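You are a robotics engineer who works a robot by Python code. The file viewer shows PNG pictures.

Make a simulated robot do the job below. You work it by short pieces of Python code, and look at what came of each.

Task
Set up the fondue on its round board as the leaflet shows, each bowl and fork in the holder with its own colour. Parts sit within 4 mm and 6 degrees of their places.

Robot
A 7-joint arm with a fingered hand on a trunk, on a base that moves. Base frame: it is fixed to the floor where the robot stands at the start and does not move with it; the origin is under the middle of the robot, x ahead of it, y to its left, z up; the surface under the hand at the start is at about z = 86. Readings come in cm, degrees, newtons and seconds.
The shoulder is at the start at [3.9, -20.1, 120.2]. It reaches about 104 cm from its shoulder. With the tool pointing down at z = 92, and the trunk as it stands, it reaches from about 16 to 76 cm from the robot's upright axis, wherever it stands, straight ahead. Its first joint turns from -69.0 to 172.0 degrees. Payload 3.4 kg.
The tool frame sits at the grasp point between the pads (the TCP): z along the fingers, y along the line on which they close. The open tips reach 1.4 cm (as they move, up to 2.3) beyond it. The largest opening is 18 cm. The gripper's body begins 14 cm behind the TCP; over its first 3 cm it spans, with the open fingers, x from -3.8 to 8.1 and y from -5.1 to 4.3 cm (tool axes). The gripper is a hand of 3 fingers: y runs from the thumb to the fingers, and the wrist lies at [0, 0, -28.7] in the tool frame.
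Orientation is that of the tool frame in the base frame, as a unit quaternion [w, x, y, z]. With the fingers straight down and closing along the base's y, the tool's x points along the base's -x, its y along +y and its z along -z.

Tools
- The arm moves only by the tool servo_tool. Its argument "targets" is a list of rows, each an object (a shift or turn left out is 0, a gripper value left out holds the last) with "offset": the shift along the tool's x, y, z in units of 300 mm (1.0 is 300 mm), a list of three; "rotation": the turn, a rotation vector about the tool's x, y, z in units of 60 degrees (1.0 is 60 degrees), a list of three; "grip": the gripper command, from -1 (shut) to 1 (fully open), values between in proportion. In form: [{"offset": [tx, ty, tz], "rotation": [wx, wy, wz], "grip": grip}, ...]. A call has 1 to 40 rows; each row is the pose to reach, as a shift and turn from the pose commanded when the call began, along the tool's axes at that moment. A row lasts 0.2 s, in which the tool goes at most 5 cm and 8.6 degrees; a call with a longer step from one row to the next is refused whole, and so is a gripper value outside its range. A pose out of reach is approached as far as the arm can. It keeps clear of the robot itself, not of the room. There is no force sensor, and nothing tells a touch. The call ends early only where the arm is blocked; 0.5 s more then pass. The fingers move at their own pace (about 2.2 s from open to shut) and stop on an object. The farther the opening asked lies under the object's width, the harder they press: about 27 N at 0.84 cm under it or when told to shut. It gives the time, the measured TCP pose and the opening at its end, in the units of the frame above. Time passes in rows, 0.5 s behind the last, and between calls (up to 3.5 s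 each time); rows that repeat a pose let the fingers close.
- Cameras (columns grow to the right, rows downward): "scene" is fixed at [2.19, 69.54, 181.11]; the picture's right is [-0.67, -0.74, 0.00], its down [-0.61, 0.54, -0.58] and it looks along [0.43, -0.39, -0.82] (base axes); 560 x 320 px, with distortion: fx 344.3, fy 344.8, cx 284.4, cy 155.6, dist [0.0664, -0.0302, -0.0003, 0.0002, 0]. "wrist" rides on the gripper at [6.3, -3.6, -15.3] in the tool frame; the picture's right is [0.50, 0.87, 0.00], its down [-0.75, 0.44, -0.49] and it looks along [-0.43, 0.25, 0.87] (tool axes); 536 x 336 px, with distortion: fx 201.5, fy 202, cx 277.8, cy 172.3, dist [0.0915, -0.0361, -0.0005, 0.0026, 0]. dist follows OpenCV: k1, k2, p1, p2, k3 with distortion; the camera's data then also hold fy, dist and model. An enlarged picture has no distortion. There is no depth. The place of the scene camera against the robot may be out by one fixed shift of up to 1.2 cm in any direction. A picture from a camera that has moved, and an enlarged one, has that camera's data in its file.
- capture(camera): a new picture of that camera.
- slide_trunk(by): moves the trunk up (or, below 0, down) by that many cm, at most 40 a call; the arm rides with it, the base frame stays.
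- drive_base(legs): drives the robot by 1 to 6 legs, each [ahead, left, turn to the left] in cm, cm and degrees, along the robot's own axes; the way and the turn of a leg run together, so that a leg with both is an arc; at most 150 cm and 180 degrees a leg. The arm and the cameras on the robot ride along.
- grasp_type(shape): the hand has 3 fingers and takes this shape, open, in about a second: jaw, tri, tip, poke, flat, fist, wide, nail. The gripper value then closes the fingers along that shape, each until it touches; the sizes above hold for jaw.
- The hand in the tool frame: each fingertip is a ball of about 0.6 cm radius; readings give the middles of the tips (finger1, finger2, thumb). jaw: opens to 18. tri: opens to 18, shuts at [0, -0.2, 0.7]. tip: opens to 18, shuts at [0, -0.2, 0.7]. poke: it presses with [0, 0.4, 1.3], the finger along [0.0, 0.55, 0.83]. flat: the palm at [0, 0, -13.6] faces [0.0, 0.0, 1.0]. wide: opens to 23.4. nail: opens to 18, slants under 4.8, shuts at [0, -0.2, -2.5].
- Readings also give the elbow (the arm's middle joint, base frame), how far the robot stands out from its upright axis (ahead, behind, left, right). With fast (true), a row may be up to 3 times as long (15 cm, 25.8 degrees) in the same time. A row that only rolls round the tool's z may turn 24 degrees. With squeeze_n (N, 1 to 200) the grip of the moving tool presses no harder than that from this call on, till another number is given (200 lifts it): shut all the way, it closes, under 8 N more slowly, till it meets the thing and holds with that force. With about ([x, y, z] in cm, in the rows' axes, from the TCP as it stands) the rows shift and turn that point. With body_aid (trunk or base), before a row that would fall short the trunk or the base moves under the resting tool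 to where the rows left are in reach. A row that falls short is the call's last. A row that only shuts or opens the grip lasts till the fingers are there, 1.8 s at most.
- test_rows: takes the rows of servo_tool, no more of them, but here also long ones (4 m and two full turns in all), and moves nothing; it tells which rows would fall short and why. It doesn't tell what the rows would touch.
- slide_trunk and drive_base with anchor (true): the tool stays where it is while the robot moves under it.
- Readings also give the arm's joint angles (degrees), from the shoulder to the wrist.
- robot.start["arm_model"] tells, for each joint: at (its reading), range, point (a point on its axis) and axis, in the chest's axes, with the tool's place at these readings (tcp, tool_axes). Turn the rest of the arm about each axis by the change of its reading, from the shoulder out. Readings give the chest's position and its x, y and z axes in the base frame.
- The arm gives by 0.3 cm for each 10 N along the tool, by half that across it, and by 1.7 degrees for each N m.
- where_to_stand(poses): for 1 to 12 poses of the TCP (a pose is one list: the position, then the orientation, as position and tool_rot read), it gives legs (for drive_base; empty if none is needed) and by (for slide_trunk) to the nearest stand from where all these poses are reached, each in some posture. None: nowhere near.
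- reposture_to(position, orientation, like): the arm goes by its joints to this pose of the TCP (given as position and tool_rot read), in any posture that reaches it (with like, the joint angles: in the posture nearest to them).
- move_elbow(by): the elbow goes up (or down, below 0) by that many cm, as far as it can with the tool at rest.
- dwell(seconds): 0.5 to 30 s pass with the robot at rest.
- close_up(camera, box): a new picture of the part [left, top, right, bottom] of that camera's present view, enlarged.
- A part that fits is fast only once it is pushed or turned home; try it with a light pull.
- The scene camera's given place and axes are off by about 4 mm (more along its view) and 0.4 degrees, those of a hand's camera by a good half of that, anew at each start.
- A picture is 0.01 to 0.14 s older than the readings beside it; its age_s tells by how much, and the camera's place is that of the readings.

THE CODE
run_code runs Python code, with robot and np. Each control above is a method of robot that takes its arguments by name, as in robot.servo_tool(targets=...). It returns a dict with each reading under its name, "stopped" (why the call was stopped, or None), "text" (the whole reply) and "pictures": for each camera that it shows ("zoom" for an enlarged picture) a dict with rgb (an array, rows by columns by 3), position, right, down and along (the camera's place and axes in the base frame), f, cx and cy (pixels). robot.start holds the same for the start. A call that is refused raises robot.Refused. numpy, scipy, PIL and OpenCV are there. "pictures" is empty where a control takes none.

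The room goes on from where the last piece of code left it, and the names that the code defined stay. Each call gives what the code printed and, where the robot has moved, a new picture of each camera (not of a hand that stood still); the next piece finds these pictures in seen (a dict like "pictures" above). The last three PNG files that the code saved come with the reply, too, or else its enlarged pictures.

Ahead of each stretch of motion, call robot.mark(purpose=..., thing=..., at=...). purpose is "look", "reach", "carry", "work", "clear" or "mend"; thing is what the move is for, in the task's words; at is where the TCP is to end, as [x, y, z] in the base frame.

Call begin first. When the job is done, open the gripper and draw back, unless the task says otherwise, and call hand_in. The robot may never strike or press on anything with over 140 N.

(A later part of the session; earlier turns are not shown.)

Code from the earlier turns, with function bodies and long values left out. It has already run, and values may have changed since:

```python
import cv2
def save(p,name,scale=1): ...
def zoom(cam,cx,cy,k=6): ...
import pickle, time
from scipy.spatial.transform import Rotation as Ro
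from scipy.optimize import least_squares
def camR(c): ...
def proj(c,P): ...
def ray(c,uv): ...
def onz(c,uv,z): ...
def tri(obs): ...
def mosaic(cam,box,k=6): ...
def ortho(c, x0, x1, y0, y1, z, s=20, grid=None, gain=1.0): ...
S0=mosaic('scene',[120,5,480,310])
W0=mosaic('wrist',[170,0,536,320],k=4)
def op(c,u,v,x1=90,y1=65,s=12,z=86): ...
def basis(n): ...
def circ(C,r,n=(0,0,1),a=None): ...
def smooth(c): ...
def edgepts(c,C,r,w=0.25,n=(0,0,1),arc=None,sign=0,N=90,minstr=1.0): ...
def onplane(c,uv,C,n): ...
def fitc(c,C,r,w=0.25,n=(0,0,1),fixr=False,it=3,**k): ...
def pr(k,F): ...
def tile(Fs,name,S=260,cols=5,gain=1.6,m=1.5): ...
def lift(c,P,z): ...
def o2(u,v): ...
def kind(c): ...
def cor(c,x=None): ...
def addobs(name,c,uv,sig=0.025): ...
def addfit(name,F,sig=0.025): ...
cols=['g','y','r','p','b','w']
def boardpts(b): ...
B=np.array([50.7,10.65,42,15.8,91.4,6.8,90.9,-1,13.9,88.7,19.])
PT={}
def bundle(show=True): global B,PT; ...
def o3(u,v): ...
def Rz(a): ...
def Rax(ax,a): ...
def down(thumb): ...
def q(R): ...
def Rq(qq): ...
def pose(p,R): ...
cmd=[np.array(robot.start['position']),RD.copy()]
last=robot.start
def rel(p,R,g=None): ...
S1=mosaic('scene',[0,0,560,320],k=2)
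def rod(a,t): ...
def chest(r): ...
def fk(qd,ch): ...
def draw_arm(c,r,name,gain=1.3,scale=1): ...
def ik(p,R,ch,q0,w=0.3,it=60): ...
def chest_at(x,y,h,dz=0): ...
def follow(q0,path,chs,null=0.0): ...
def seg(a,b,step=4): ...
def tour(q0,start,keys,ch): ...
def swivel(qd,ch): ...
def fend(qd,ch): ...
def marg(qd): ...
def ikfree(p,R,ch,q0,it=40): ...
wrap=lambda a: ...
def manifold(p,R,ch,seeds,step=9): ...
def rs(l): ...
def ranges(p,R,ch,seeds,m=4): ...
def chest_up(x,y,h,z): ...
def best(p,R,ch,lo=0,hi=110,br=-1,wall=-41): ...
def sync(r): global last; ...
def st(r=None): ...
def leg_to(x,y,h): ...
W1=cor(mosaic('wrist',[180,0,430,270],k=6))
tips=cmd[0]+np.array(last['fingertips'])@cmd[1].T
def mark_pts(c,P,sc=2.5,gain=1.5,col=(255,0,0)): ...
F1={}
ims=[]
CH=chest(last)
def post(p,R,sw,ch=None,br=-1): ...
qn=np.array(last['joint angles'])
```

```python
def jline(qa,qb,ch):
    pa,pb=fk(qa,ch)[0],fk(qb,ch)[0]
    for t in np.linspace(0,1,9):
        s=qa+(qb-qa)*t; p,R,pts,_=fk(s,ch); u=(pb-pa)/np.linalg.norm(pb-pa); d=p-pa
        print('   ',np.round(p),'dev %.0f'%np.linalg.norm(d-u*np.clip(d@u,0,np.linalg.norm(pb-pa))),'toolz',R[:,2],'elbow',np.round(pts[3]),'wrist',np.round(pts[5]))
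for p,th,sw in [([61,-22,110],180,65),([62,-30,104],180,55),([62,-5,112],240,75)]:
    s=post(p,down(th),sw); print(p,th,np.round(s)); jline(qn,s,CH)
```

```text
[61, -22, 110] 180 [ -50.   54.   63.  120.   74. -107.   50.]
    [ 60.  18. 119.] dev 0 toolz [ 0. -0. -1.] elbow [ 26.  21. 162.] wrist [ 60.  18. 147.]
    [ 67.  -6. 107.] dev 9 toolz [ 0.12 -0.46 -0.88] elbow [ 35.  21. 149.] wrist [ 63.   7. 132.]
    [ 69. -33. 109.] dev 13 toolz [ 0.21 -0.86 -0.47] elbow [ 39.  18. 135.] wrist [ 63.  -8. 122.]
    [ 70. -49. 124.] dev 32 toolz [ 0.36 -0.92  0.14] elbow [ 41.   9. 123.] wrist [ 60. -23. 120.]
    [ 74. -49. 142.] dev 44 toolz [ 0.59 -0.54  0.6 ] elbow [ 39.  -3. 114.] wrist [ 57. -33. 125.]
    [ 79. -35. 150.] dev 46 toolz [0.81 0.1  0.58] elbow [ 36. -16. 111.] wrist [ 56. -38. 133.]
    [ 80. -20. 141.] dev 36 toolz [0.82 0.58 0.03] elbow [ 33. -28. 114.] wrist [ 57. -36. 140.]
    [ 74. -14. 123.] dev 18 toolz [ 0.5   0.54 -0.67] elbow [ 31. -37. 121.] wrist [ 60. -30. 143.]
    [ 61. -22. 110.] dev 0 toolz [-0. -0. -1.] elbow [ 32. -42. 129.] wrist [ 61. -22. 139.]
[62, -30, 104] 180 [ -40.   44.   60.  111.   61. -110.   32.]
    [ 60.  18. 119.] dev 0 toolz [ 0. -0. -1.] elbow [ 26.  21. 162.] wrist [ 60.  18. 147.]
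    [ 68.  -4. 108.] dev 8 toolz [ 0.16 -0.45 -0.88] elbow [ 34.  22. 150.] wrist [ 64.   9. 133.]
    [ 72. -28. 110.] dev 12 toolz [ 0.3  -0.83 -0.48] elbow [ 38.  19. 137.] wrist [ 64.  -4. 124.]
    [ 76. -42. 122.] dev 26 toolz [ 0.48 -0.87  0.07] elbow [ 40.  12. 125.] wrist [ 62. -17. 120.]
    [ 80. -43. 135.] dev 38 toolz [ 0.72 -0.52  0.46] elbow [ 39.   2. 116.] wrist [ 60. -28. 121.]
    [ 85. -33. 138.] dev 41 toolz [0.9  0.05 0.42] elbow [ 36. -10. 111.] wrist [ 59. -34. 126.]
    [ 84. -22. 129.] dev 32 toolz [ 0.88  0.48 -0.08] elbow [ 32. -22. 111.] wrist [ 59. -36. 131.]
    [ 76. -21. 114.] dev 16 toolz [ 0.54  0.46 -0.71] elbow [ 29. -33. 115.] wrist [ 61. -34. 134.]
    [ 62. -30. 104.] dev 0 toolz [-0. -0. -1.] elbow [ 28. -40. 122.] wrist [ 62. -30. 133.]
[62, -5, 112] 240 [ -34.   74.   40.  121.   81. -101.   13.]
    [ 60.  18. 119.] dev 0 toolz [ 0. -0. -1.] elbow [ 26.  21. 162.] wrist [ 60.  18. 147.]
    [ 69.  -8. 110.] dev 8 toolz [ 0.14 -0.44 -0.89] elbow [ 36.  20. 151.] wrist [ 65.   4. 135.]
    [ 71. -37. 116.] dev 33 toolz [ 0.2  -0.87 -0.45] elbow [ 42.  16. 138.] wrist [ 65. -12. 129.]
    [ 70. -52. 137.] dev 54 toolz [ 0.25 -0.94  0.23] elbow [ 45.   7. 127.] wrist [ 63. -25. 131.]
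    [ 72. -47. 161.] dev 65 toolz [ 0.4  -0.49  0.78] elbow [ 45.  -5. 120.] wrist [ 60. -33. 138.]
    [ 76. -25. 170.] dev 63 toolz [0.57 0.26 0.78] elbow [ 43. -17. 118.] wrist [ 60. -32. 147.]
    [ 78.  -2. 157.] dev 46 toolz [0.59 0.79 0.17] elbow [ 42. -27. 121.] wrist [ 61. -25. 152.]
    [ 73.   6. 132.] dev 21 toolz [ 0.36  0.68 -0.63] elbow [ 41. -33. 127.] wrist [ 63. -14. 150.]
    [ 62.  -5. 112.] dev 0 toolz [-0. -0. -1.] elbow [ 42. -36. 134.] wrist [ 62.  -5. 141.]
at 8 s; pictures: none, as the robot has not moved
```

```python
def jdev(qa,qb,ch,n=11):
    pa,pb=fk(qa,ch)[0],fk(qb,ch)[0]; L=np.linalg.norm(pb-pa); u=(pb-pa)/max(L,1e-6); dv=0;ym=99;zm=999
    for t in np.linspace(0,1,n):
        p,R,pts,_=fk(qa+(qb-qa)*t,ch); d=p-pa; dv=max(dv,np.linalg.norm(d-u*np.clip(d@u,0,L))); ym=min(ym,p[1]-11,pts[3][1]-7,pts[5][1]-7); zm=min(zm,p[2])
    return dv,ym,zm
qB=post([62.4,-38.3,100],down(180),50); print(np.round(qB),fk(qB,CH)[2][3])
qB2=post([60,-28,103],down(180),55); print(np.round(qB2),fk(qB2,CH)[2][3])
res=[]
for p in [[55,0,108],[50,0,106],[60,-5,108],[55,-10,106],[60,5,106],[50,10,108],[55,5,112],[60,-15,106],[45,0,105]]:
    for s in manifold(p,down(240),CH,[[40,30,30,70,-30,-90,0]],step=10):
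        if s[5]>0 or marg(s)<3: continue
        a=jdev(qn,s,CH); b=jdev(s,qB2,CH); res.append((max(a[0],b[0]),p,round(swivel(s,CH)),np.round(s),np.round(a),np.round(b)))
res.sort(key=lambda t:t[0])
for x in res[:8]: print(x)
```

```text
[ -36.   40.   63.   99.   53. -107.   16.] [ 26.71 -39.09 120.02]
[ -41.   42.   58.  116.   60. -109.   36.] [ 26.82 -40.32 121.69]
(np.float64(23.062213535602314), [55, 5, 112], -127, array([ 119.,  -14.,  128.,  108., -112.,  -56.,  -84.]), array([ 23., -12., 112.]), array([ 23., -56.,  95.]))
(np.float64(23.44733864980226), [50, 0, 106], -124, array([ 112.,  -13.,  126.,  118.,  -97.,  -53., -102.]), array([ 23., -15., 106.]), array([ 23., -56.,  96.]))
(np.float64(23.74583312205769), [60, 5, 106], -121, array([ 107.,  -10.,  124.,   97., -106.,  -58.,  -85.]), array([ 24., -11., 106.]), array([ 22., -56.,  92.]))
(np.float64(23.748229581517577), [55, 0, 108], -122, array([ 112.,  -10.,  123.,  110., -103.,  -57.,  -96.]), array([ 24., -15., 108.]), array([ 23., -56.,  97.]))
(np.float64(23.969085131711033), [60, 5, 106], -127, array([ 111.,   -7.,  129.,   97., -111.,  -53.,  -83.]), array([ 23., -11., 106.]), array([ 24., -59.,  92.]))
(np.float64(24.09971754108635), [50, 0, 106], -118, array([ 107.,  -16.,  121.,  117.,  -94.,  -59., -103.]), array([ 24., -15., 106.]), array([ 21., -53.,  97.]))
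(np.float64(24.14082066140874), [55, 5, 112], -121, array([ 115.,  -17.,  123.,  108., -108.,  -61.,  -86.]), array([ 24., -11., 112.]), array([ 20., -53.,  96.]))
(np.float64(24.386232600477758), [50, 10, 108], -136, array([ 123.,  -17.,  142.,  112., -113.,  -44.,  -77.]), array([ 19., -10., 108.]), array([ 24., -59.,  91.]))
at 8 s; pictures: none, as the robot has not moved
```

```python
def sols(p,br,step=10):
    out=[]
    for s in manifold(p,down(240),CH,[[40,30,30,70,-30,-90,0],[130,20,100,100,55,60,0]],step=step):
        for s_ in (s, wrap(np.array([s[0]+180,180-s[1],s[2]+180,*s[3:]]))):
            if np.sign(s_[5])==br and marg(s_)>3: out.append(s_)
    return out
def jl(qa,qb,n=9):
    P=[];E=[];Z=[]
    for t in np.linspace(0,1,n):
        p,R,pts,_=fk(qa+(qb-qa)*t,CH); P.append(p);E.append(pts[3]);Z.append(R[2,2])
    P=np.array(P);E=np.array(E); L=np.linalg.norm(P[-1]-P[0]); u=(P[-1]-P[0])/max(L,1e-6); d=P-P[0]
    dv=np.linalg.norm(d-np.outer(np.clip(d@u,0,L),u),axis=1).max()
    return np.linalg.norm(np.diff(P,axis=0),axis=1).sum(),dv,P[:,1].min(),P[:,2].min()-min(P[0,2],P[-1,2]),np.degrees(np.arccos(-max(Z))),E[:,1].min(),E[:,2].min()
As=[(p,s) for p in [[52,-5,102],[52,-15,102],[48,-10,104],[56,-15,102],[45,-18,104],[50,-22,102]] for s in sols(p,1,12) if s[0]>90]
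Bs=[(p,s) for p in [[60,-20,104],[62,-28,102],[56,-22,104],[66,-25,102],[62,-35,100]] for s in sols(p,-1,16)]
print(len(As),len(Bs))
t0=time.time(); res=[]
cA=[jl(qn,s) for p,s in As]; qF=post([62.4,-38.3,98],down(180),40); cB=[jl(s,qF) for p,s in Bs]
for i,(pa,a) in enumerate(As):
    if abs(a[5])>35: continue
    for j,(pb,b) in enumerate(Bs):
        if cB[j][1]>14 or cB[j][3]<-4: continue
        c=jl(a,b,7)
        if c[1]<19 and c[3]>-4.5: res.append((cA[i][0]+c[0]+cB[j][0],i,j,c))
res.sort(key=lambda t:t[0]); print(time.time()-t0,len(res),np.round(qF))
for L,i,j,c in res[:6]: print(round(L),As[i][0],np.round(As[i][1]),np.round(cA[i]),'\n   ',Bs[j][0],np.round(Bs[j][1]),round(swivel(Bs[j][1],CH)),np.round(c),np.round(cB[j]))
```

```text
206 184
5.730262756347656 850 [ -28.   37.   63.   97.   45. -110.   11.]
112 [52, -5, 102] [150.  45. 142. 118. -43.  15. 160.] [ 41.  10. -10.   0.  20. -16. 162.] 
    [56, -22, 104] [  74.   11.   96.  106.  -74.  -92. -125.] -80 [ 36.   9. -27.  -3.  27. -16. 132.] [ 36.  11. -41.   0.  27. -36. 111.]
112 [52, -5, 102] [151.  45. 143. 117. -46.  16. 163.] [ 41.  10. -10.   0.  20. -16. 162.] 
    [56, -22, 104] [  74.   11.   96.  106.  -74.  -92. -125.] -80 [ 36.   9. -27.  -3.  26. -16. 132.] [ 36.  11. -41.   0.  27. -36. 111.]
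112 [52, -5, 102] [150.  45. 142. 118. -43.  15. 160.] [ 41.  10. -10.   0.  20. -16. 162.] 
    [60, -20, 104] [  79.   11.   97.   99.  -78.  -87. -119.] -86 [ 36.   9. -25.  -2.  28. -16. 135.] [ 36.  11. -41.   0.  26. -36. 111.]
112 [52, -5, 102] [151.  45. 143. 117. -46.  16. 163.] [ 41.  10. -10.   0.  20. -16. 162.] 
    [60, -20, 104] [  79.   11.   97.   99.  -78.  -87. -119.] -86 [ 36.   9. -25.  -3.  27. -16. 135.] [ 36.  11. -41.   0.  26. -36. 111.]
113 [52, -5, 102] [149.  43. 141. 119. -38.  13. 155.] [ 40.  10. -10.   0.  19. -15. 162.] 
    [56, -22, 104] [  74.   11.   96.  106.  -74.  -92. -125.] -80 [ 37.  10. -26.  -3.  29. -15. 132.] [ 36.  11. -41.   0.  27. -36. 111.]
113 [52, -5, 102] [149.  43. 141. 119. -38.  13. 155.] [ 40.  10. -10.   0.  19. -15. 162.] 
    [60, -20, 104] [  79.   11.   97.   99.  -78.  -87. -119.] -86 [ 37.   9. -25.  -2.  30. -15. 135.] [ 36.  11. -41.   0.  26. -36. 111.]
at 8 s; pictures: none, as the robot has not moved
```

```python
def near(p,qref,q7=None):
    p=np.asarray(p,float); c=sols(p,np.sign(qref[5]),4); s=min(c,key=lambda s:np.linalg.norm((s-qref)[:6])).copy()
    if q7 is not None: s[6]=q7
    return s
qA=near([52,-5,104],np.array([150,45,140,118,-43,15,0.]),17)
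qBB=near([58,-18,105],np.array([79,11,97,99,-78,-87,0.]),17)
qF=near([63,-31,100],np.array([-28,37,60,100,45,-110,0.]),20)
for a,b in((qn,qA),(qA,qBB),(qBB,qF)):
    R=fk(b,CH)[1]; print(np.round(b),'swivel',round(swivel(b,CH)),'thumb',np.round(np.degrees(np.arctan2(-R[1,1],-R[0,1]))),np.round(jl(a,b,21))); jline(a,b,CH)
```

```text
[152.  41. 139. 121. -32.  14.  17.] swivel 164 thumb 13.0 [ 39.   9.  -9.   0.  17. -15. 162.]
    [ 60.  18. 119.] dev 0 toolz [ 0. -0. -1.] elbow [ 26.  21. 162.] wrist [ 60.  18. 147.]
    [ 60.  10. 118.] dev 4 toolz [-0.03 -0.11 -0.99] elbow [ 30.  17. 165.] wrist [ 61.  13. 146.]
    [ 60.   3. 116.] dev 7 toolz [-0.07 -0.19 -0.98] elbow [ 33.  13. 167.] wrist [ 62.   9. 144.]
    [ 58.  -2. 115.] dev 9 toolz [-0.1  -0.24 -0.96] elbow [ 36.   9. 168.] wrist [ 61.   5. 143.]
    [ 57.  -6. 113.] dev 9 toolz [-0.11 -0.27 -0.96] elbow [ 38.   4. 169.] wrist [ 60.   1. 140.]
    [ 56.  -9. 111.] dev 8 toolz [-0.11 -0.26 -0.96] elbow [ 40.  -0. 170.] wrist [ 59.  -1. 138.]
    [ 54.  -9. 108.] dev 7 toolz [-0.08 -0.22 -0.97] elbow [ 42.  -5. 169.] wrist [ 57.  -3. 136.]
    [ 53.  -8. 106.] dev 4 toolz [-0.04 -0.13 -0.99] elbow [ 43. -10. 168.] wrist [ 54.  -4. 134.]
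    [ 52.  -5. 104.] dev 0 toolz [ 0.  0. -1.] elbow [ 45. -15. 167.] wrist [ 52.  -5. 133.]
[ 96.  10. 108. 104. -91. -70.  17.] swivel -106 thumb 102.0 [ 30.   9. -19.  -2.  27. -15. 146.]
    [ 52.  -5. 104.] dev 0 toolz [ 0.  0. -1.] elbow [ 45. -15. 167.] wrist [ 52.  -5. 133.]
    [ 57. -11. 103.] dev 3 toolz [ 0.17 -0.1  -0.98] elbow [ 45. -11. 166.] wrist [ 52.  -8. 131.]
    [ 61. -15. 103.] dev 5 toolz [ 0.3  -0.15 -0.94] elbow [ 46.  -7. 165.] wrist [ 52. -11. 130.]
    [ 64. -18. 103.] dev 7 toolz [ 0.4  -0.15 -0.9 ] elbow [ 47.  -3. 163.] wrist [ 53. -14. 129.]
    [ 66. -19. 104.] dev 8 toolz [ 0.44 -0.1  -0.89] elbow [ 47.   1. 160.] wrist [ 53. -16. 130.]
    [ 66. -19. 104.] dev 8 toolz [ 0.42 -0.04 -0.9 ] elbow [ 47.   4. 157.] wrist [ 54. -18. 130.]
    [ 65. -19. 104.] dev 7 toolz [ 0.34  0.   -0.94] elbow [ 47.   8. 154.] wrist [ 55. -19. 132.]
    [ 62. -18. 105.] dev 4 toolz [ 0.19  0.02 -0.98] elbow [ 46.  10. 150.] wrist [ 57. -19. 133.]
    [ 58. -18. 105.] dev 0 toolz [ 0.  0. -1.] elbow [ 45.  13. 146.] wrist [ 58. -18. 134.]
[ -29.   40.   56.  105.   50. -111.   20.] swivel 45 thumb -176.0 [ 61.  21. -43.   0.  41. -36. 112.]
    [ 58. -18. 105.] dev 0 toolz [ 0.  0. -1.] elbow [ 45.  13. 146.] wrist [ 58. -18. 134.]
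    [ 60. -26. 103.] dev 1 toolz [ 0.14 -0.1  -0.99] elbow [ 46.  10. 136.] wrist [ 56. -23. 131.]
    [ 64. -35. 104.] dev 5 toolz [ 0.3  -0.22 -0.93] elbow [ 45.   6. 127.] wrist [ 55. -28. 130.]
    [ 68. -41. 107.] dev 13 toolz [ 0.45 -0.29 -0.84] elbow [ 44.  -0. 120.] wrist [ 55. -33. 131.]
    [ 72. -43. 111.] dev 19 toolz [ 0.58 -0.28 -0.77] elbow [ 41.  -7. 115.] wrist [ 55. -35. 133.]
    [ 75. -41. 113.] dev 21 toolz [ 0.63 -0.19 -0.75] elbow [ 38. -15. 113.] wrist [ 57. -36. 135.]
    [ 76. -37. 111.] dev 18 toolz [ 0.56 -0.07 -0.83] elbow [ 34. -23. 112.] wrist [ 60. -35. 135.]
    [ 72. -33. 106.] dev 11 toolz [ 0.35  0.01 -0.94] elbow [ 31. -30. 114.] wrist [ 62. -33. 133.]
    [ 63. -31. 100.] dev 0 toolz [-0.  0. -1.] elbow [ 28. -36. 118.] wrist [ 63. -31. 129.]
at 8 s; pictures: none, as the robot has not moved
```

```python
for pb,qb,pf,qf in [([58,-17,104],[72,11,90,103,-70,-95,0.],[63,-28,99],[-20,37,58,102,33,-113,0.]),([60,-17,103],[66,11,88,103,-62,-99,0.],[64,-28,98],[-25,37,58,102,40,-113,0.]),([58,-15,103],[66,11,88,103,-62,-99,0.],[64,-26,98],[-25,37,58,102,40,-113,0.])]:
    qBB=near(pb,np.array(qb),17); qF=near(pf,np.array(qf),20)
    print(np.round(qBB),round(swivel(qBB,CH)),np.round(jl(qA,qBB,21)),'\n  ',np.round(qF),round(swivel(qF,CH)),np.round(jl(qBB,qF,21)))
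```

```text
[100.  11. 113. 104. -94. -64.  17.] -112 [ 27.   8. -18.  -1.  26. -15. 148.] 
   [ -26.   39.   52.  106.   48. -111.   20.] 44 [ 71.  25. -44.   0.  45. -35. 112.]
[ 95.  12. 111. 100. -92. -67.  17.] -108 [ 30.   8. -18.  -1.  27. -15. 145.] 
   [ -22.   38.   51.  103.   44. -112.   20.] 40 [ 62.  22. -41.   0.  40. -33. 112.]
[ 107.   13.  120.  104. -100.  -54.   17.] -123 [ 24.   7. -15.  -0.  24. -15. 152.] 
   [ -22.   39.   49.  105.   46. -111.   20.] 41 [ 82.  28. -45.   0.  48. -33. 113.]
at 8 s; pictures: none, as the robot has not moved
```

```python
def post(p,R,sw,q0,ch=None):
    ch=ch or chest(last); p=np.asarray(p,float)
    def f(s):
        pp,RR,_,_=fk(s,ch); return np.r_[pp-p,30*Ro.from_matrix(R@RR.T).as_rotvec(),0.3*wrap(swivel(s,ch)-sw)]
    s=least_squares(f,np.array(q0,float)); assert s.cost<1e-3,('no ik',s.cost)
    return s.x
def thumb_of(R): return float(np.degrees(np.arctan2(-R[1,1],-R[0,1])))
for pb,sb,pf,sf in [([58,-18,104],-75,[63,-29,98],30),([60,-19,103],-65,[64,-29,98],35),([60,-20,102],-60,[63,-30,98],40)]:
    qBB=post(pb,down(115),sb,[74,11,96,106,-74,-92,0]); qF=post(pf,down(180),sf,[-28,37,60,100,45,-110,20])
    print(np.round(qBB),np.round(jl(qA,qBB,21)),'\n  ',np.round(qF),np.round(jl(qBB,qF,21)))
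```

```text
[ 70.   6.  91. 104. -71. -96.   9.] [ 44.  14. -27.  -2.  35. -15. 130.] 
   [ -16.   34.   54.  103.   37. -117.   16.] [ 30.  10. -32.   0.  23. -30. 110.]
[  61.    8.   85.  100.  -63. -103.   14.] [ 52.  16. -30.  -2.  39. -15. 125.] 
   [ -19.   37.   53.  102.   41. -114.   19.] [ 27.   9. -32.   0.  20. -32. 111.]
[  57.    9.   83.  100.  -58. -106.   15.] [ 55.  17. -31.  -1.  41. -15. 123.] 
   [ -24.   37.   54.  104.   45. -112.   21.] [ 27.   9. -33.   0.  20. -34. 110.]
at 8 s; pictures: none, as the robot has not moved
```

```python
qBB=post([58,-18,104],down(112),-78,[74,11,96,106,-74,-92,0]); qF=post([63,-30,98],down(180),42,[-28,37,60,100,45,-110,20])
print(np.round(qBB),np.round(jl(qA,qBB,21)),np.round(qF),np.round(jl(qBB,qF,21)))
def repost(p,R,like):
    r=robot.reposture_to(position=[float(v) for v in p],orientation=q(R),like=[float(v) for v in like])
    global last; last=r; cmd[0]=np.array(p,float); cmd[1]=R.copy(); st(r); print('   swivel %.0f'%swivel(np.array(r['joint angles']),chest(r)),'trunk',r['trunk travel left (down, up)']); return r
robot.mark(purpose='reach',thing='burner cup',at=[62.4,-38.3,89])
r=repost([52,-5,104],down(13),qA)
```

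```text
[ 72.   6.  93. 104. -73. -94.  11.] [ 42.  13. -26.  -2.  34. -15. 131.] [ -26.   38.   54.  104.   46. -111.   22.] [ 39.  13. -35.   0.  29. -35. 111.]
t 11.4 stop None p [ 51.91  -4.95 104.04] open 17.98 q [152  39 139 122 -31  13  16] elbow [ 44. -14. 167.] base [-2.97, 0.1, 52.8]
   swivel 165 trunk [-53.8, 0.4]
at 11 s; pictures: scene, wrist
```

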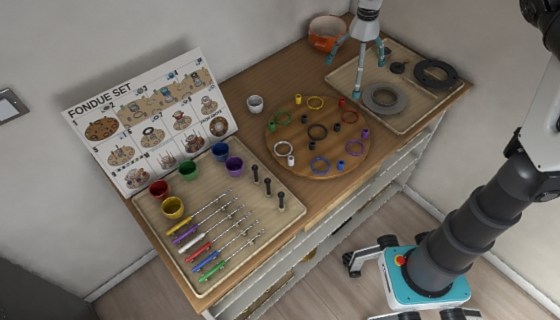

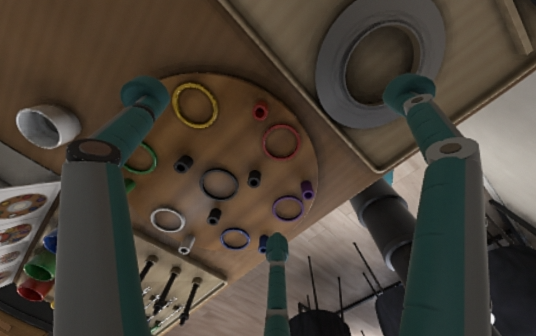

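```python
W2=cor(mosaic('wrist',[130,70,325,262],k=6))
def addview(W,keys=None,sig=0.015):
    Fs={}
    for k in keys or [c+'S' for c in cols]+['L0','L1','L2']:
        F=fitc(W,PT[k],0.63,0.25,sign=1)
        if F['n']>75 and abs(F['r']-.63)<.06 and F['rms']<.03: Fs[k]=F; addfit(k,F,sig)
    print('added',list(Fs)); return Fs
Fs=addview(W2); tile(Fs,'a.png',S=150,cols=9)
bundle(); [cor(c) for c in (S0,S1,W0,W1,W2)]
r=repost([58,-18,104],down(112),qBB)
r=repost([63,-30,98],down(180),qF)
```

```text
added ['rS', 'pS', 'bS', 'wS', 'L0', 'L1', 'L2']
scene [-0.23  0.23  0.59  0.07  0.21 -0.17] wrist [ 0.14 -0.07 -0.12 -0.03  0.07 -0.25] 
B [50.98 11.32 41.9  15.78 91.3   6.8  90.71 -1.12 13.9  88.7  19.  ] 
sdB [ 0.05  0.05  0.07  0.02  0.19  0.01  0.19  0.09 30.   30.   30.  ] rms 0.014 worst [('L0', 'wrist', np.float64(0.05)), ('bS', 'wrist', np.float64(0.03)), ('pS', 'wrist', np.float64(0.02)), ('L1', 'wrist', np.float64(0.02))]
collar [ 46.03 -18.42  89.75]
cup [ 62.18 -38.25  89.28]
fuel [ 76.33 -44.97  89.83]
h1 [ 46.27 -46.44  89.04]
h2 [ 41.57 -35.66  89.43]
lidh [ 53.22 -35.55  88.43]
t 15.0 stop None p [ 58.04 -17.99 104.09] open 17.98 q [ 72   5  92 106 -73 -94  10] elbow [ 42.  14. 131.] base [-2.97, 0.1, 52.8]
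   swivel -78 trunk [-53.8, 0.4]
t 19.6 stop None p [ 63.   -30.    97.89] open 17.98 q [ -25   37   54  106   45 -112   23] elbow [ 28. -34. 116.] base [-2.97, 0.1, 52.8]
   swivel 41 trunk [-53.8, 0.4]
at 20 s; pictures: scene, wrist, a.png
```

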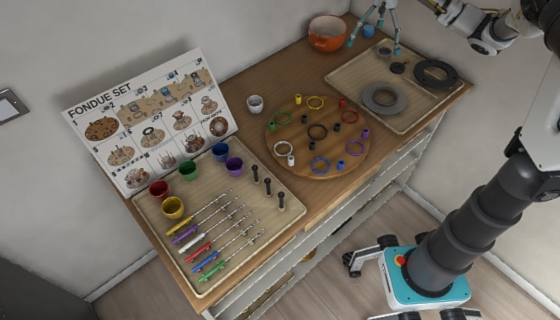

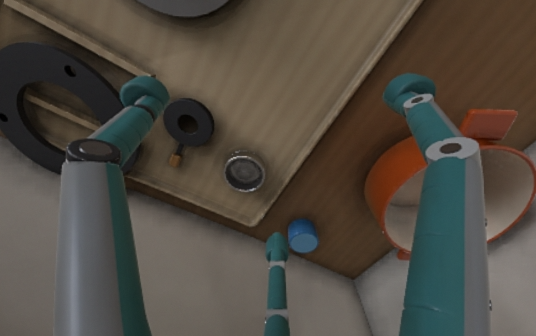

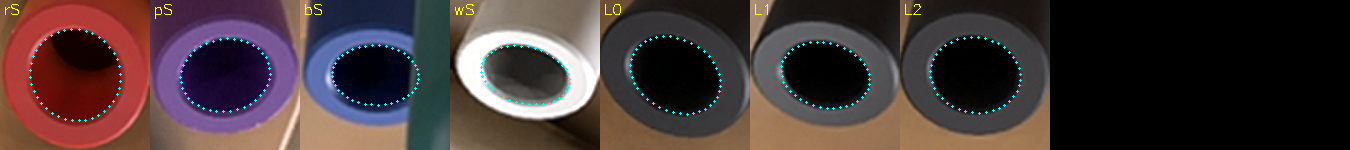

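```python
def wz(P,k=6,cam='wrist'):
    c=robot.capture(camera=cam)['pictures'][cam] if cam=='wrist' else robot.start['pictures']['scene']
    c=cor(dict(c)) if 'p0' not in c else cor(c); u=proj(c,np.array(P,float)); return cor(zoom(cam,u[0],u[1],k))
def sz(P,k=6): return wz(P,k,'scene')
W3=cor(mosaic('wrist',[155,85,330,262],k=5))
G={}
G['cup']=fitc(W3,PT['cup'],2.86,.2,sign=-1); G['cupi']=fitc(W3,PT['cup'],2.6,.15,sign=1)
G['fuel']=fitc(W3,PT['fuel'],2.2,.2,sign=-1); G['lidh']=fitc(W3,PT['lidh'],1.2,.2); G['lido']=fitc(W3,PT['lidh'],2.88,.2,sign=1,arc='far')
Wh=wz(PT['h2']); G['h2']=fitc(Wh,PT['h2'],.54,.2,sign=1)
for k,F in G.items(): pr(k,F)
tile(G,'a.png',S=400,cols=3,gain=2,m=1.6)
for k in ('cup','fuel','lidh','h2'): addfit(k,G[k],0.025)
bundle(); [cor(c) for c in (S0,S1,W0,W1,W2,W3)]
```

```text
cup [ 62.27 -38.28  89.28] r 2.90 rms 0.012 n 86
cupi [ 62.27 -38.27  89.28] r 2.58 rms 0.011 n 90
fuel [ 76.46 -44.98  89.83] r 2.21 rms 0.007 n 90
lidh [ 53.31 -35.57  88.43] r 1.20 rms 0.018 n 79
lido [ 53.34 -35.58  88.43] r 2.91 rms 0.021 n 41
h2 [ 41.61 -35.68  89.43] r 0.56 rms 0.009 n 90
scene [-0.27  0.23  0.57  0.06  0.2  -0.16] wrist [ 0.11 -0.08 -0.13 -0.02  0.08 -0.25] 
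B [51.01 11.33 41.91 15.79 91.3   6.8  90.72 -1.12 13.9  88.7  19.  ] 
sdB [ 0.04  0.04  0.07  0.02  0.19  0.01  0.19  0.08 30.   30.   30.  ] rms 0.014 worst [('L0', 'wrist', np.float64(0.05)), ('bS', 'wrist', np.float64(0.03)), ('L1', 'wrist', np.float64(0.02)), ('pS', 'wrist', np.float64(0.02))]
collar [ 46.06 -18.43  89.75]
cup [ 62.22 -38.27  89.29]
fuel [ 76.39 -44.99  89.83]
h1 [ 46.3  -46.46  89.05]
h2 [ 41.59 -35.67  89.45]
lidh [ 53.26 -35.57  88.42]
at 20 s; pictures: a.png
```

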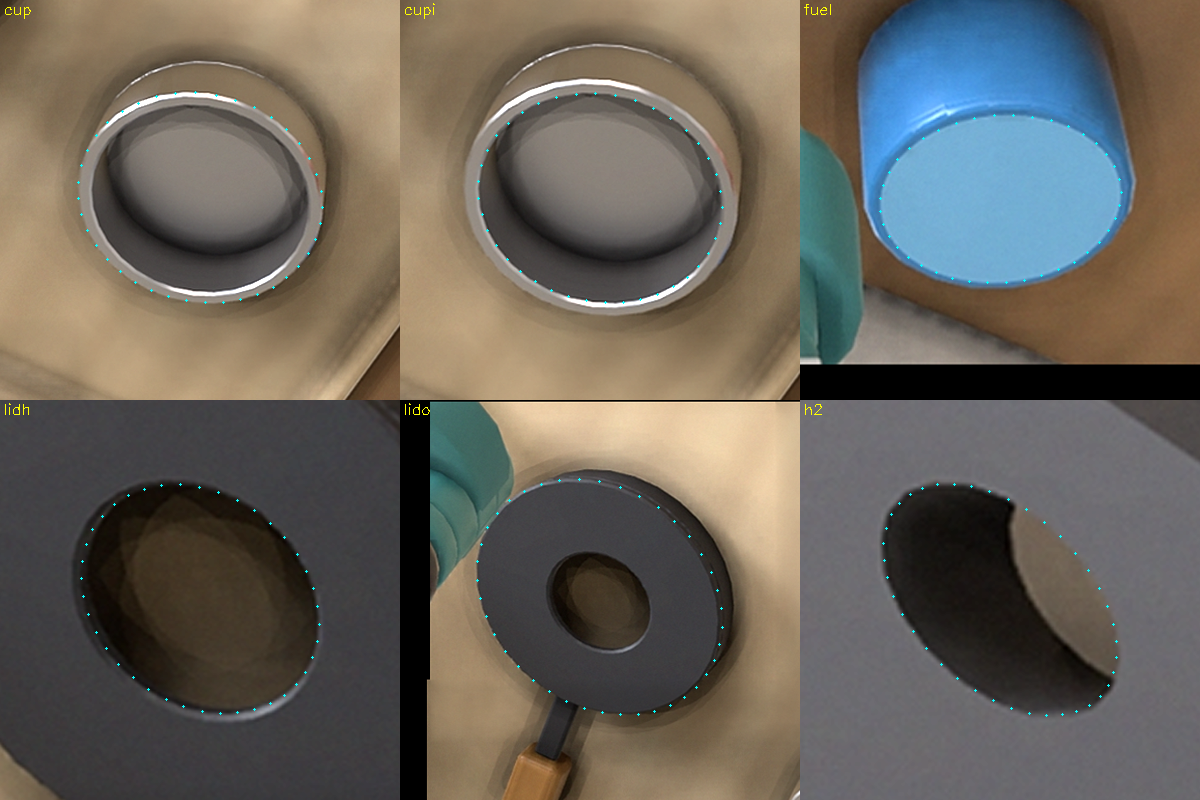

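```python
def overlay(c,circles,name=None,P=None,half=6,S=600,gain=1.7,pts=None):
    P=np.array(circles[0][0] if P is None else P,float); d=(P-c['position'])@c['along']; ce=proj(c,P); s=S/(2*half*c['f']/d)
    A=np.array([[s,0,S/2-s*ce[0]],[0,s,S/2-s*ce[1]]]); im=np.clip(cv2.warpAffine(c['rgb'],A,(S,S),flags=cv2.INTER_CUBIC)*float(gain),0,255).astype(np.uint8)
    CC=[(0,255,255),(255,0,255),(255,255,0),(0,255,0),(255,80,80),(255,255,255)]
    for i,cc in enumerate(circles):
        for p in (proj(c,circ(*cc)[::2])-ce)*s+S/2: cv2.circle(im,(int(round(p[0])),int(round(p[1]))),1,CC[i%6],-1)
    if pts is not None:
        for p in (proj(c,np.array(pts,float))-ce)*s+S/2: cv2.circle(im,(int(round(p[0])),int(round(p[1]))),2,(255,0,0),-1)
    if name: save(im,name)
    return im
def fitz(cs,xy,r,z,w=.25,fixr=True,**k):
    for it in range(3):
        U=[(c,edgepts(c,[*xy,z],r,w if it==0 else w/2,**k)) for c in cs]
        f=lambda p:np.concatenate([np.linalg.norm(onz(c,uv,p[0])[:,:2]-xy,axis=1)-(r if fixr else p[1]) for c,uv in U if len(uv)])
        s=least_squares(f,[z,r],loss='cauchy',f_scale=.03); z=s.x[0]; r=r if fixr else s.x[1]
    return round(z,2),round(r,2),round(float(np.median(np.abs(s.fun))),3),len(s.fun)
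cB=B[:2].copy()
print('cup bottom',fitz([S0,W3],PT['cup'][:2],2.85,86.5,arc='near',fixr=False))
print('fuel bottom',fitz([S0,W3,W0],PT['fuel'][:2],2.35,86.1,arc='near',fixr=False))
print('cring top far outer',fitz([S0,W1,W2],cB,3.5,88.5,arc='far',fixr=False))
print('cring bottom near outer',fitz([S0,W1,W2],cB,3.5,87.8,arc='near',fixr=False))
print('cring top near inner',fitz([S0,W1,W2],cB,3.0,88.5,arc='near',fixr=False))
print('cring bottom far inner',fitz([S0,W1,W2],cB,3.0,87.8,arc='far',fixr=False))
for k in('wS','bS','pS'): print('socket foot',fitz([S0],PT[k][:2],1.05,87.8,arc='near'))
print('lid bottom',fitz([S0],PT['lidh'][:2],2.9,86.5,arc='near'))
a=overlay(S0,[([*cB,88.5],3.5),([*cB,87.8],3.5),([*cB,88.5],3.0),([*cB,87.8],3.0)],half=4.5,S=460)
b=overlay(S0,[(PT['cup'],2.9),([*PT['cup'][:2],86.5],2.9)],half=4.5,S=460,gain=2.2)
c_=overlay(S0,[(PT['lidh'],2.9),([*PT['lidh'][:2],86.5],2.9)],half=5.5,S=460,gain=3)
save(np.hstack([a,b,c_]),'a.png')
```

```text
cup bottom (np.float64(86.74), np.float64(2.72), 0.032, 88)
fuel bottom (np.float64(86.47), np.float64(2.39), 0.036, 135)
cring top far outer (np.float64(88.26), np.float64(3.46), 0.037, 134)
cring bottom near outer (np.float64(88.12), np.float64(3.33), 0.026, 135)
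cring top near inner (np.float64(88.27), np.float64(2.93), 0.031, 134)
cring bottom far inner (np.float64(87.91), np.float64(3.16), 0.048, 135)
socket foot (np.float64(88.25), 1.05, 0.008, 45)
socket foot (np.float64(88.26), 1.05, 0.006, 45)
socket foot (np.float64(88.23), 1.05, 0.01, 45)
lid bottom (np.float64(86.86), 2.9, 0.018, 45)
at 20 s; pictures: a.png
```

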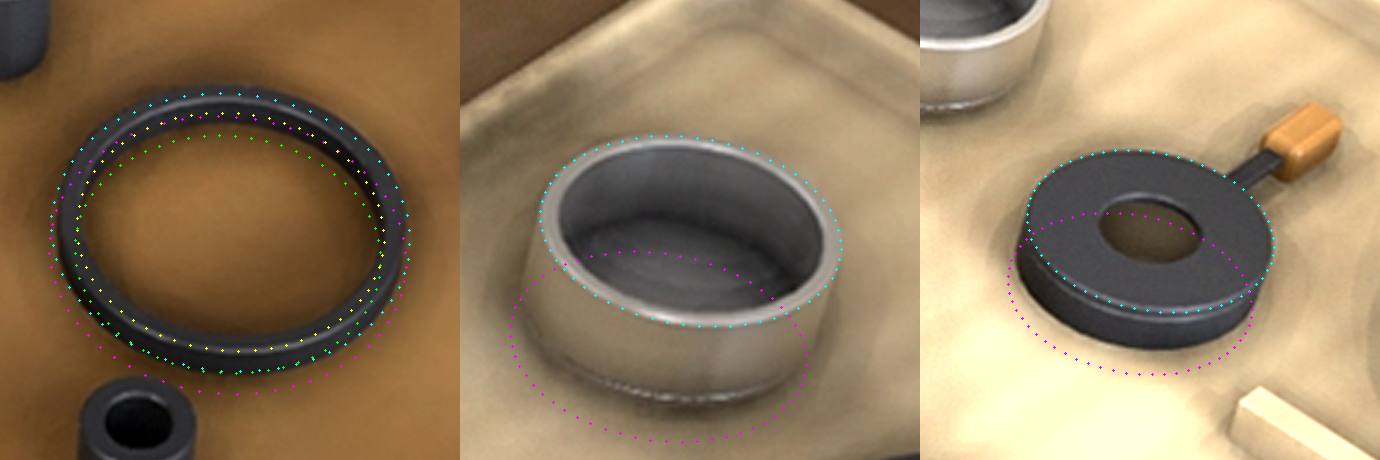

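```python
print('cup bottom',fitz([S0,W3],PT['cup'][:2],2.8,87.0,arc='near',fixr=False,w=.15))
print('cring top far outer',fitz([S0,W1,W2],cB,3.4,88.7,arc='far',fixr=False,w=.15,sign=1))
print('cring bottom near outer',fitz([S0,W1,W2],cB,3.4,88.2,arc='near',fixr=False,w=.15,sign=1))
print('cring top near inner',fitz([S0,W1,W2],cB,3.0,88.7,arc='near',fixr=False,w=.15,sign=-1))
print('cring bottom far inner',fitz([S0,W1,W2],cB,3.0,88.2,arc='far',fixr=False,w=.15,sign=-1))
a=overlay(S0,[([*cB,88.75],3.4),([*cB,88.2],3.4),([*cB,88.75],3.0),([*cB,88.2],3.0)],half=4.2,S=460,gain=2.3)
b=overlay(W1,[([*cB,88.75],3.4),([*cB,88.2],3.4),([*cB,88.75],3.0),([*cB,88.2],3.0)],half=4.2,S=460,gain=2.3)
c_=overlay(S0,[(PT['cup'],2.9),([*PT['cup'][:2],86.9],2.75),([*PT['cup'][:2],87.2],2.9)],half=4.2,S=460,gain=2.2)
save(np.hstack([a,b,c_]),'a.png')
```

```text
cup bottom (np.float64(86.92), np.float64(2.81), 0.033, 90)
cring top far outer (np.float64(88.94), np.float64(3.37), 0.016, 132)
cring bottom near outer (np.float64(88.25), np.float64(3.4), 0.013, 113)
cring top near inner (np.float64(88.39), np.float64(3.02), 0.029, 86)
cring bottom far inner (np.float64(88.28), np.float64(2.9), 0.034, 128)
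at 20 s; pictures: a.png
```

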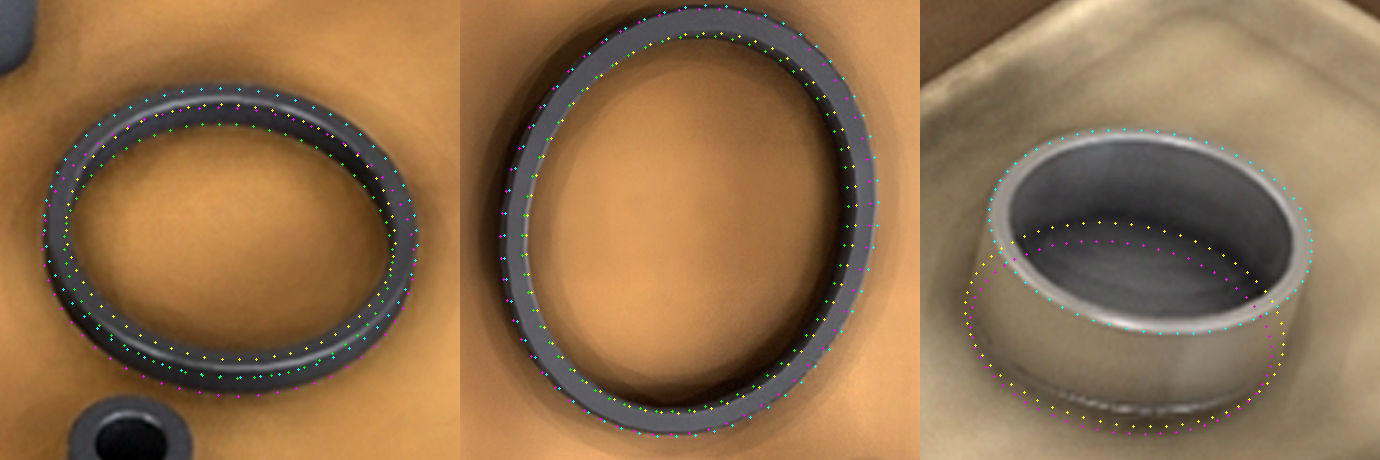

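```python
GRIP=[1.0]
def gw(w): return float(np.clip(w/9-1,-1,1))
def lerp(A,Bb,t): return (A[0]+(Bb[0]-A[0])*t, A[1]@Ro.from_rotvec(Ro.from_matrix(A[1].T@Bb[1]).as_rotvec()*t).as_matrix(), A[2]+(Bb[2]-A[2])*t)
def ang(Ra,Rb): return np.degrees(Ro.from_matrix(Ra.T@Rb).magnitude())
def W(p=None,R=None,w=None,v=4.2,b=3.0,g=None): return dict(p=p,R=R,g=gw(w) if w is not None else g,v=v,b=b)
def plan(wps,acc=0.9,wmax=7.5):
    N=[(cmd[0].copy(),cmd[1].copy(),GRIP[0])]
    for w in wps: N.append((N[-1][0] if w['p'] is None else np.array(w['p'],float),N[-1][1] if w['R'] is None else w['R'],N[-1][2] if w['g'] is None else w['g']))
    dist=lambda a,b:max(np.linalg.norm(a[0]-b[0]),ang(a[1],b[1])*4.2/wmax,abs(a[2]-b[2])*9*1.0,1e-6)
    L=[dist(a,b) for a,b in zip(N,N[1:])]; n=len(L); D=[N[0]];V=[wps[0]['v']]
    bl=[0]+[min(wps[i]['b'],L[i]*(.5 if i else .9),L[i+1]*(.5 if i<n-2 else .9)) for i in range(n-1)]+[0]
    for i in range(n):
        t0,t1=bl[i]/L[i],1-bl[i+1]/L[i]
        for t in np.linspace(t0,t1,max(2,int((t1-t0)*L[i]/.15)))[1:]: D.append(lerp(N[i],N[i+1],t));V.append(wps[i]['v'])
        if i<n-1 and bl[i+1]>0:
            A=lerp(N[i],N[i+1],t1);C=lerp(N[i+1],N[i+2],bl[i+1]/L[i+1]); va,vb=wps[i]['v'],wps[i+1]['v']
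            for t in np.linspace(0,1,max(3,int(2*bl[i+1]/.15)))[1:]:
                D.append(lerp(lerp(A,N[i+1],t),lerp(N[i+1],C,t),t));V.append(min(va+(vb-va)*t,max(1.0,np.sqrt(2.0*bl[i+1]))))
        elif i<n-1: V[-1]=min(V[-1],.3)
    ds=np.array([dist(a,b) for a,b in zip(D,D[1:])]); V=np.array(V,float); V[0]=min(V[0],.3);V[-1]=min(V[-1],.15)
    for i in range(len(ds)): V[i+1]=min(V[i+1],np.sqrt(V[i]**2+2*acc*ds[i]))
    for i in range(len(ds)-1,-1,-1): V[i]=min(V[i],np.sqrt(V[i+1]**2+2*acc*ds[i]))
    T=np.r_[0,np.cumsum(ds/((V[1:]+V[:-1])/2))]; m=max(1,int(np.ceil(T[-1]))); out=[]
    for t in np.linspace(0,T[-1],m+1)[1:]:
        j=min(np.searchsorted(T,t,'right')-1,len(ds)-1); out.append(lerp(D[j],D[j+1],min(1,(t-T[j])/(T[j+1]-T[j]))))
    return out
def test(wps):
    P=plan(wps); k=int(np.ceil(len(P)/40)); P=P[::-1][::k][::-1]
    t=robot.test_rows(targets=[rel(p,R) for p,R,g in P])['text']; print(len(P),'rows:',t.split('\nfingertips')[0]); return t
def run(P,**kw):
    global last
    for i in range(0,len(P),40):
        c=P[i:i+40]; r=robot.servo_tool(targets=[rel(p,R,np.clip(g,-1,1)) for p,R,g in c],**kw); last=r
        cmd[0]=c[-1][0].copy(); cmd[1]=c[-1][1].copy(); GRIP[0]=c[-1][2]
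        e=np.array(r['position'])-cmd[0]
        if r['stopped'] or np.linalg.norm(e)>1.2 or 'short' in r['text']:
            print('!!',r['text']); st(r); sync(r); raise RuntimeError('move ended early')
    st(r); print('   err',e,'rot err',np.degrees(Ro.from_matrix(Rq(r['tool_rot'])@cmd[1].T).as_rotvec()),'swivel %.0f'%swivel(np.array(r['joint angles']),chest(r)),'trunk',r['trunk travel left (down, up)'][1]); return r
def go(wps,**kw): return run(plan(wps),**kw)
def grip(w=None,n=1,**kw):
    r=run([(cmd[0].copy(),cmd[1].copy(),-1. if w is None else gw(w))]*n,**kw); print('   tips',r['fingertips']); return r
c=PT['cup']
wps=[W([c[0],c[1],94],down(180),7.6,v=2.5),W([c[0],c[1],89.15],v=1.5)]
test(wps)
robot.mark(purpose='reach',thing='burner cup',at=[float(c[0]),float(c[1]),89.15])
r=go(wps); print(r['fingertips'])
```

```text
9 rows: every row is in reach
t 22.0 stop None p [ 62.09 -38.49  89.1 ] open 7.4 q [-36  37  53  92  49 -93  15] elbow [ 25. -38. 118.] base [-2.97, 0.1, 52.8]
   err [-0.13 -0.22 -0.05] rot err [-0.08 -0.08 -0.16] swivel 55 trunk 0.4
[[3.79, 2.2, 0.75], [-3.74, 2.25, 0.69], [-0.02, -4.42, 0.7]]
at 22 s; pictures: scene, wrist
```

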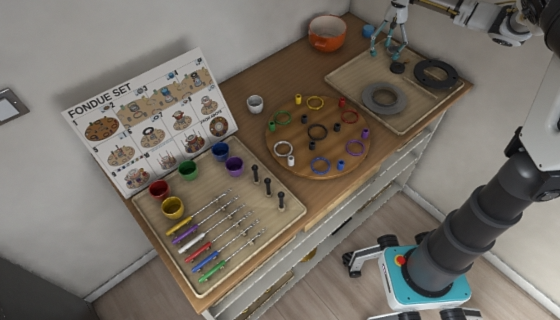

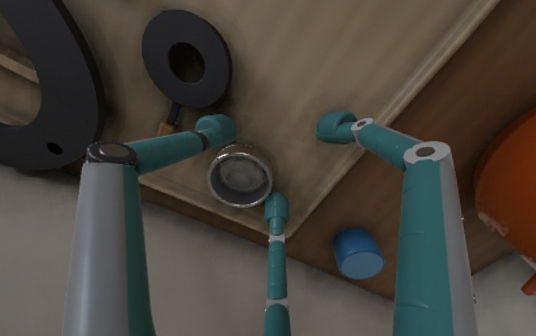

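```python
w=cor(dict(seen['wrist'])); print(w['position'],proj(w,np.array([PT['cup'],PT['lidh'],PT['fuel'],cmd[0]])))
a=wz(PT['cup'],2.2); b=sz([60,-38,89],6)
save(mark_pts(a,np.vstack([circ(PT['cup'],2.9),circ(PT['lidh'],2.9),circ(PT['fuel'],2.2)]),2.2,1.6),'a.png')
save(mark_pts(b,np.vstack([circ(PT['cup'],2.9),circ(PT['lidh'],2.9)]),2.2,1.9),'b.png')
```

```text
[ 58.43 -31.86 104.59] [[279.26 160.  ]
 [186.4   66.04]
 [361.29 266.93]
 [279.25 159.27]]
at 22 s; pictures: a.png, b.png
```

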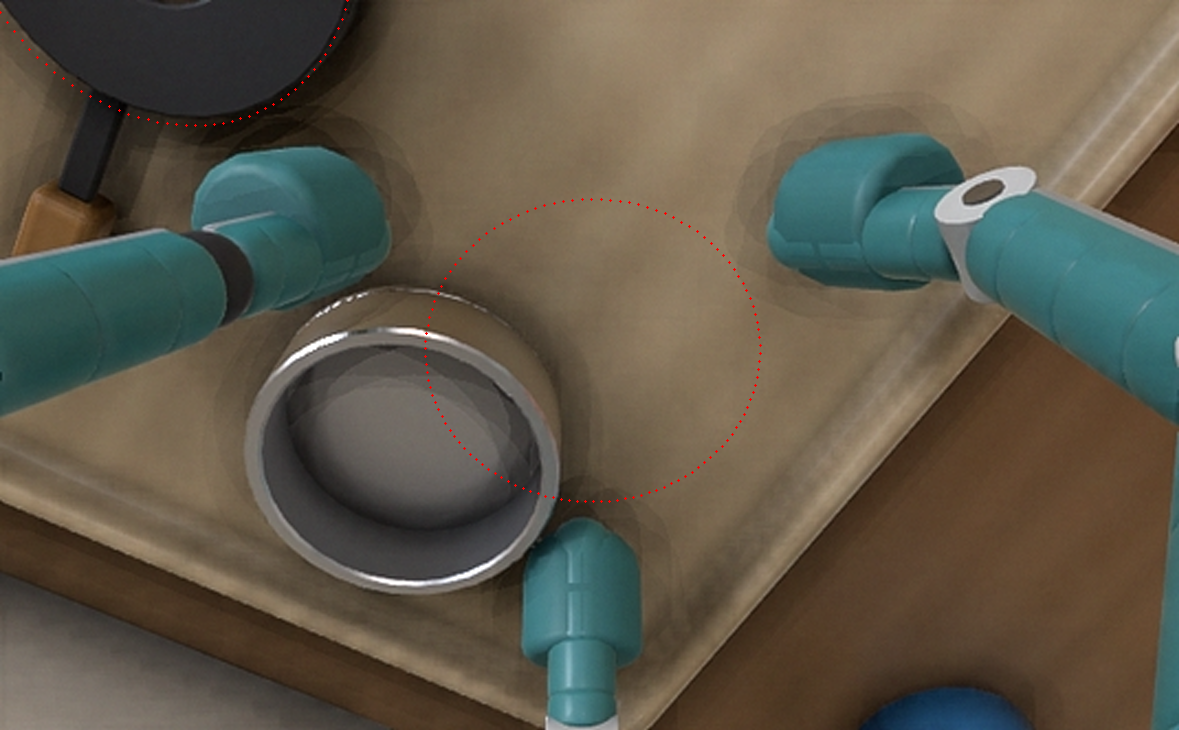

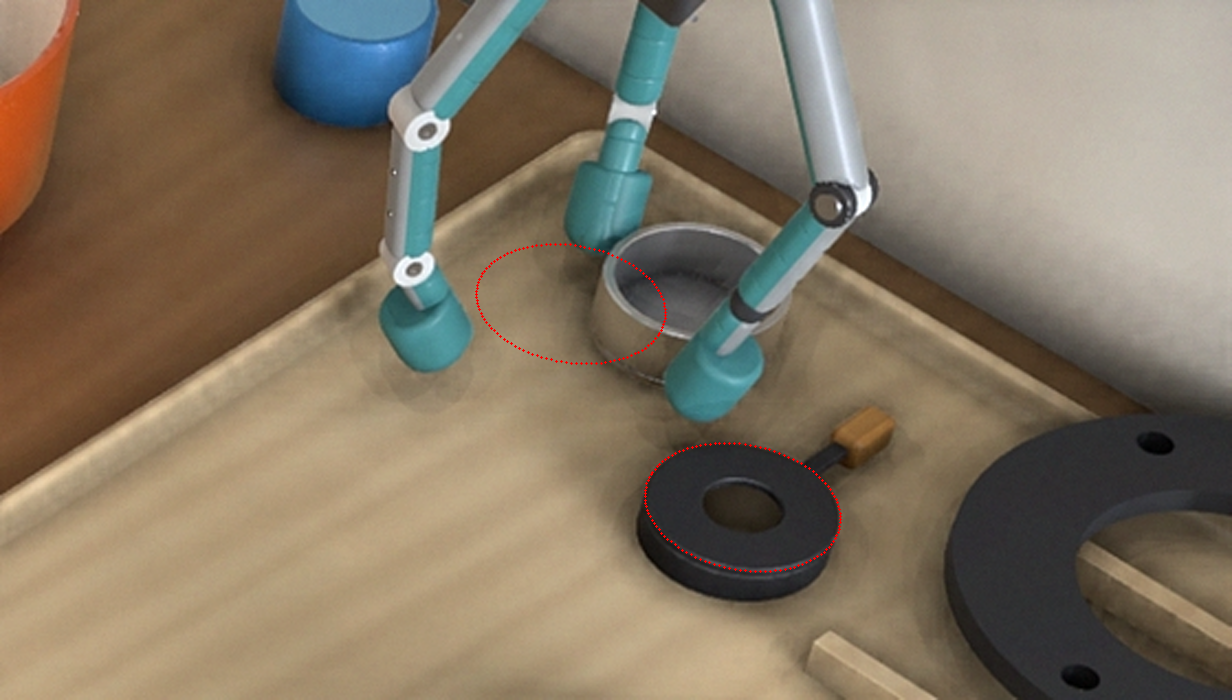

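```python
sv=(cmd[0].copy(),cmd[1].copy(),GRIP[0]); cmd[0]=np.array([63,-30,98.]);cmd[1]=down(180);GRIP[0]=1.
for p,R,g in plan(wps): print(p,round(9*(g+1),1),rel(p,R))
cmd[0],cmd[1],GRIP[0]=sv
print(last['text'])
a=wz([60.6,-41.6,89.3],4); F=fitc(a,[60.6,-41.6,89.29],2.9,.6,sign=-1); F=fitc(a,F['C'],2.9,.15,sign=-1); pr('cup',F)
b=sz([60.6,-41.6,89.3]); F2=fitc(b,F['C'],2.9,.25,sign=-1); pr('cupS',F2)
a2=wz(PT['lidh'],4); F3=fitc(a2,PT['lidh'],1.2,.3); pr('lid',F3); F4=fitc(b,PT['lidh'],1.2,.2); pr('lidS',F4)
a3=wz(PT['fuel'],4); F5=fitc(a3,PT['fuel'],2.2,.5,sign=-1); pr('fuel',F5)
print(a['p0'],robot.capture(camera='wrist')['text'])
```

```text
[ 62.95 -30.56  97.73] 17.3 {'offset': [-0.01852244410057402, -0.0017420561703062234, 0.008954312645685055], 'rotation': [0.0, 0.0, 0.0]}
[ 62.83 -31.76  97.15] 15.8 {'offset': [-0.05870454857076493, -0.0055212271397583725, 0.02837956366731002], 'rotation': [0.0, 0.0, 0.0]}
[ 62.67 -33.56  96.28] 13.5 {'offset': [-0.1185516987171089, -0.011149917210117596, 0.05731149567659628], 'rotation': [0.0, 0.0, 0.0]}
[ 62.49 -35.46  95.36] 11.1 {'offset': [-0.181841009973427, -0.017102346305859308, 0.0879074730239689], 'rotation': [0.0, 0.0, 0.0]}
[ 62.32 -37.21  94.18] 8.9 {'offset': [-0.24038414328757415, -0.022608392163804038, 0.1272829389406046], 'rotation': [0.0, 0.0, 0.0]}
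[ 62.24 -38.09  92.54] 7.8 {'offset': [-0.26950053275439223, -0.0253468205079414, 0.1819084478442581], 'rotation': [0.0, 0.0, 0.0]}
[ 62.22 -38.27  91.  ] 7.6 {'offset': [-0.2758066767525686, -0.02593992026320126, 0.2333349728375803], 'rotation': [0.0, 0.0, 0.0]}
[ 62.22 -38.27  89.71] 7.6 {'offset': [-0.2758066767525686, -0.02593992026320126, 0.2764748186584631], 'rotation': [0.0, 0.0, 0.0]}
[ 62.22 -38.27  89.15] 7.6 {'offset': [-0.2758066767525686, -0.02593992026320126, 0.2949999999999998], 'rotation': [0.0, 0.0, 0.0]}
time_s: 22.0
position: [62.09, -38.49, 89.1]
tool_rot: [0.001, 0.708, 0.706, 0.0]
opening: 7.4
shape: jaw
fingertips: [[3.79, 2.2, 0.75], [-3.74, 2.25, 0.69], [-0.02, -4.42, 0.7]]
joint angles: [-36.0, 36.8, 52.7, 92.2, 49.3, -92.9, 15.1]
elbow: [24.67, -38.34, 118.25]
joints allow a turn about the tool's z of: [230.0, -200.0]
trunk travel left (down, up): [-53.8, 0.4]
robot x, y, heading: [-2.97, 0.1, 52.8]
stands out: [29.2, 27.3, 27.0, 82.8]
chest position: [-2.36, -0.62, 143.14]
chest axes: [[0.6043, 0.7968, 0.0008], [-0.7968, 0.6043, 0.0064], [0.0046, -0.0045, 1.0]]
cup [ 60.25 -41.93  89.29] r 2.89 rms 0.012 n 87
cupS [ 60.27 -42.06  89.29] r 2.90 rms 0.029 n 69
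lid [ 53.23 -35.43  88.42] r 1.23 rms 0.018 n 90
lidS [ 53.26 -35.59  88.42] r 1.18 rms 0.023 n 90
fuel [ 76.38 -44.92  89.83] r 2.26 rms 0.029 n 70
[ 58.4  -32.03 104.52] taken
at 22 s; pictures: 152_zoom.png, 154_zoom.png, 156_zoom.png
```

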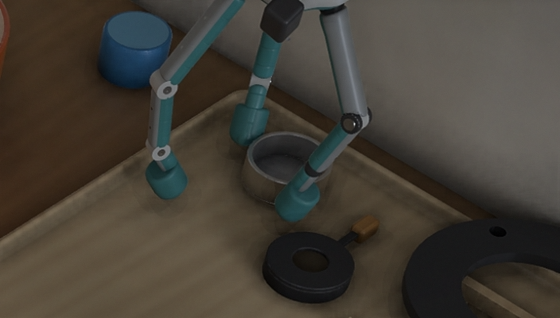

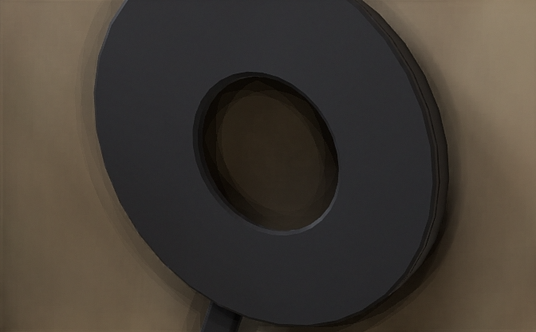

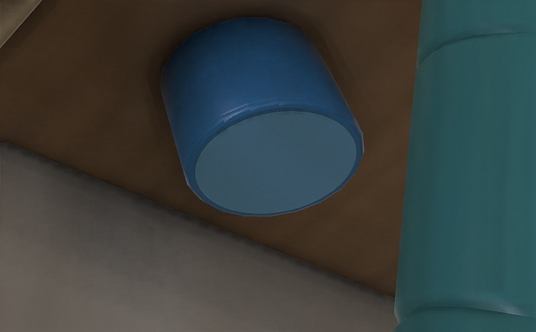

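```python
cup=np.array([60.26,-42.0])
robot.mark(purpose='mend',thing='burner cup',at=[60.26,-42.0,89.15])
r=go([W([62.3,-38.4,92.3],v=1.5,b=1),W([*cup,92.6],down(210),v=1.6,b=1),W([*cup,89.15],v=1.0)]); print(r['fingertips'])
```

```text
t 25.7 stop None p [ 60.28 -42.01  89.02] open 7.52 q [-45  38  55  92  56 -88 -16] elbow [ 23. -41. 122.] base [-2.97, 0.1, 52.8]
   err [ 0.02 -0.01 -0.13] rot err [ 0.35 -0.07 -0.26] swivel 64 trunk 0.4
[[3.74, 2.25, 0.83], [-3.77, 2.23, 0.92], [-0.02, -4.42, 0.7]]
at 26 s; pictures: scene, wrist
```

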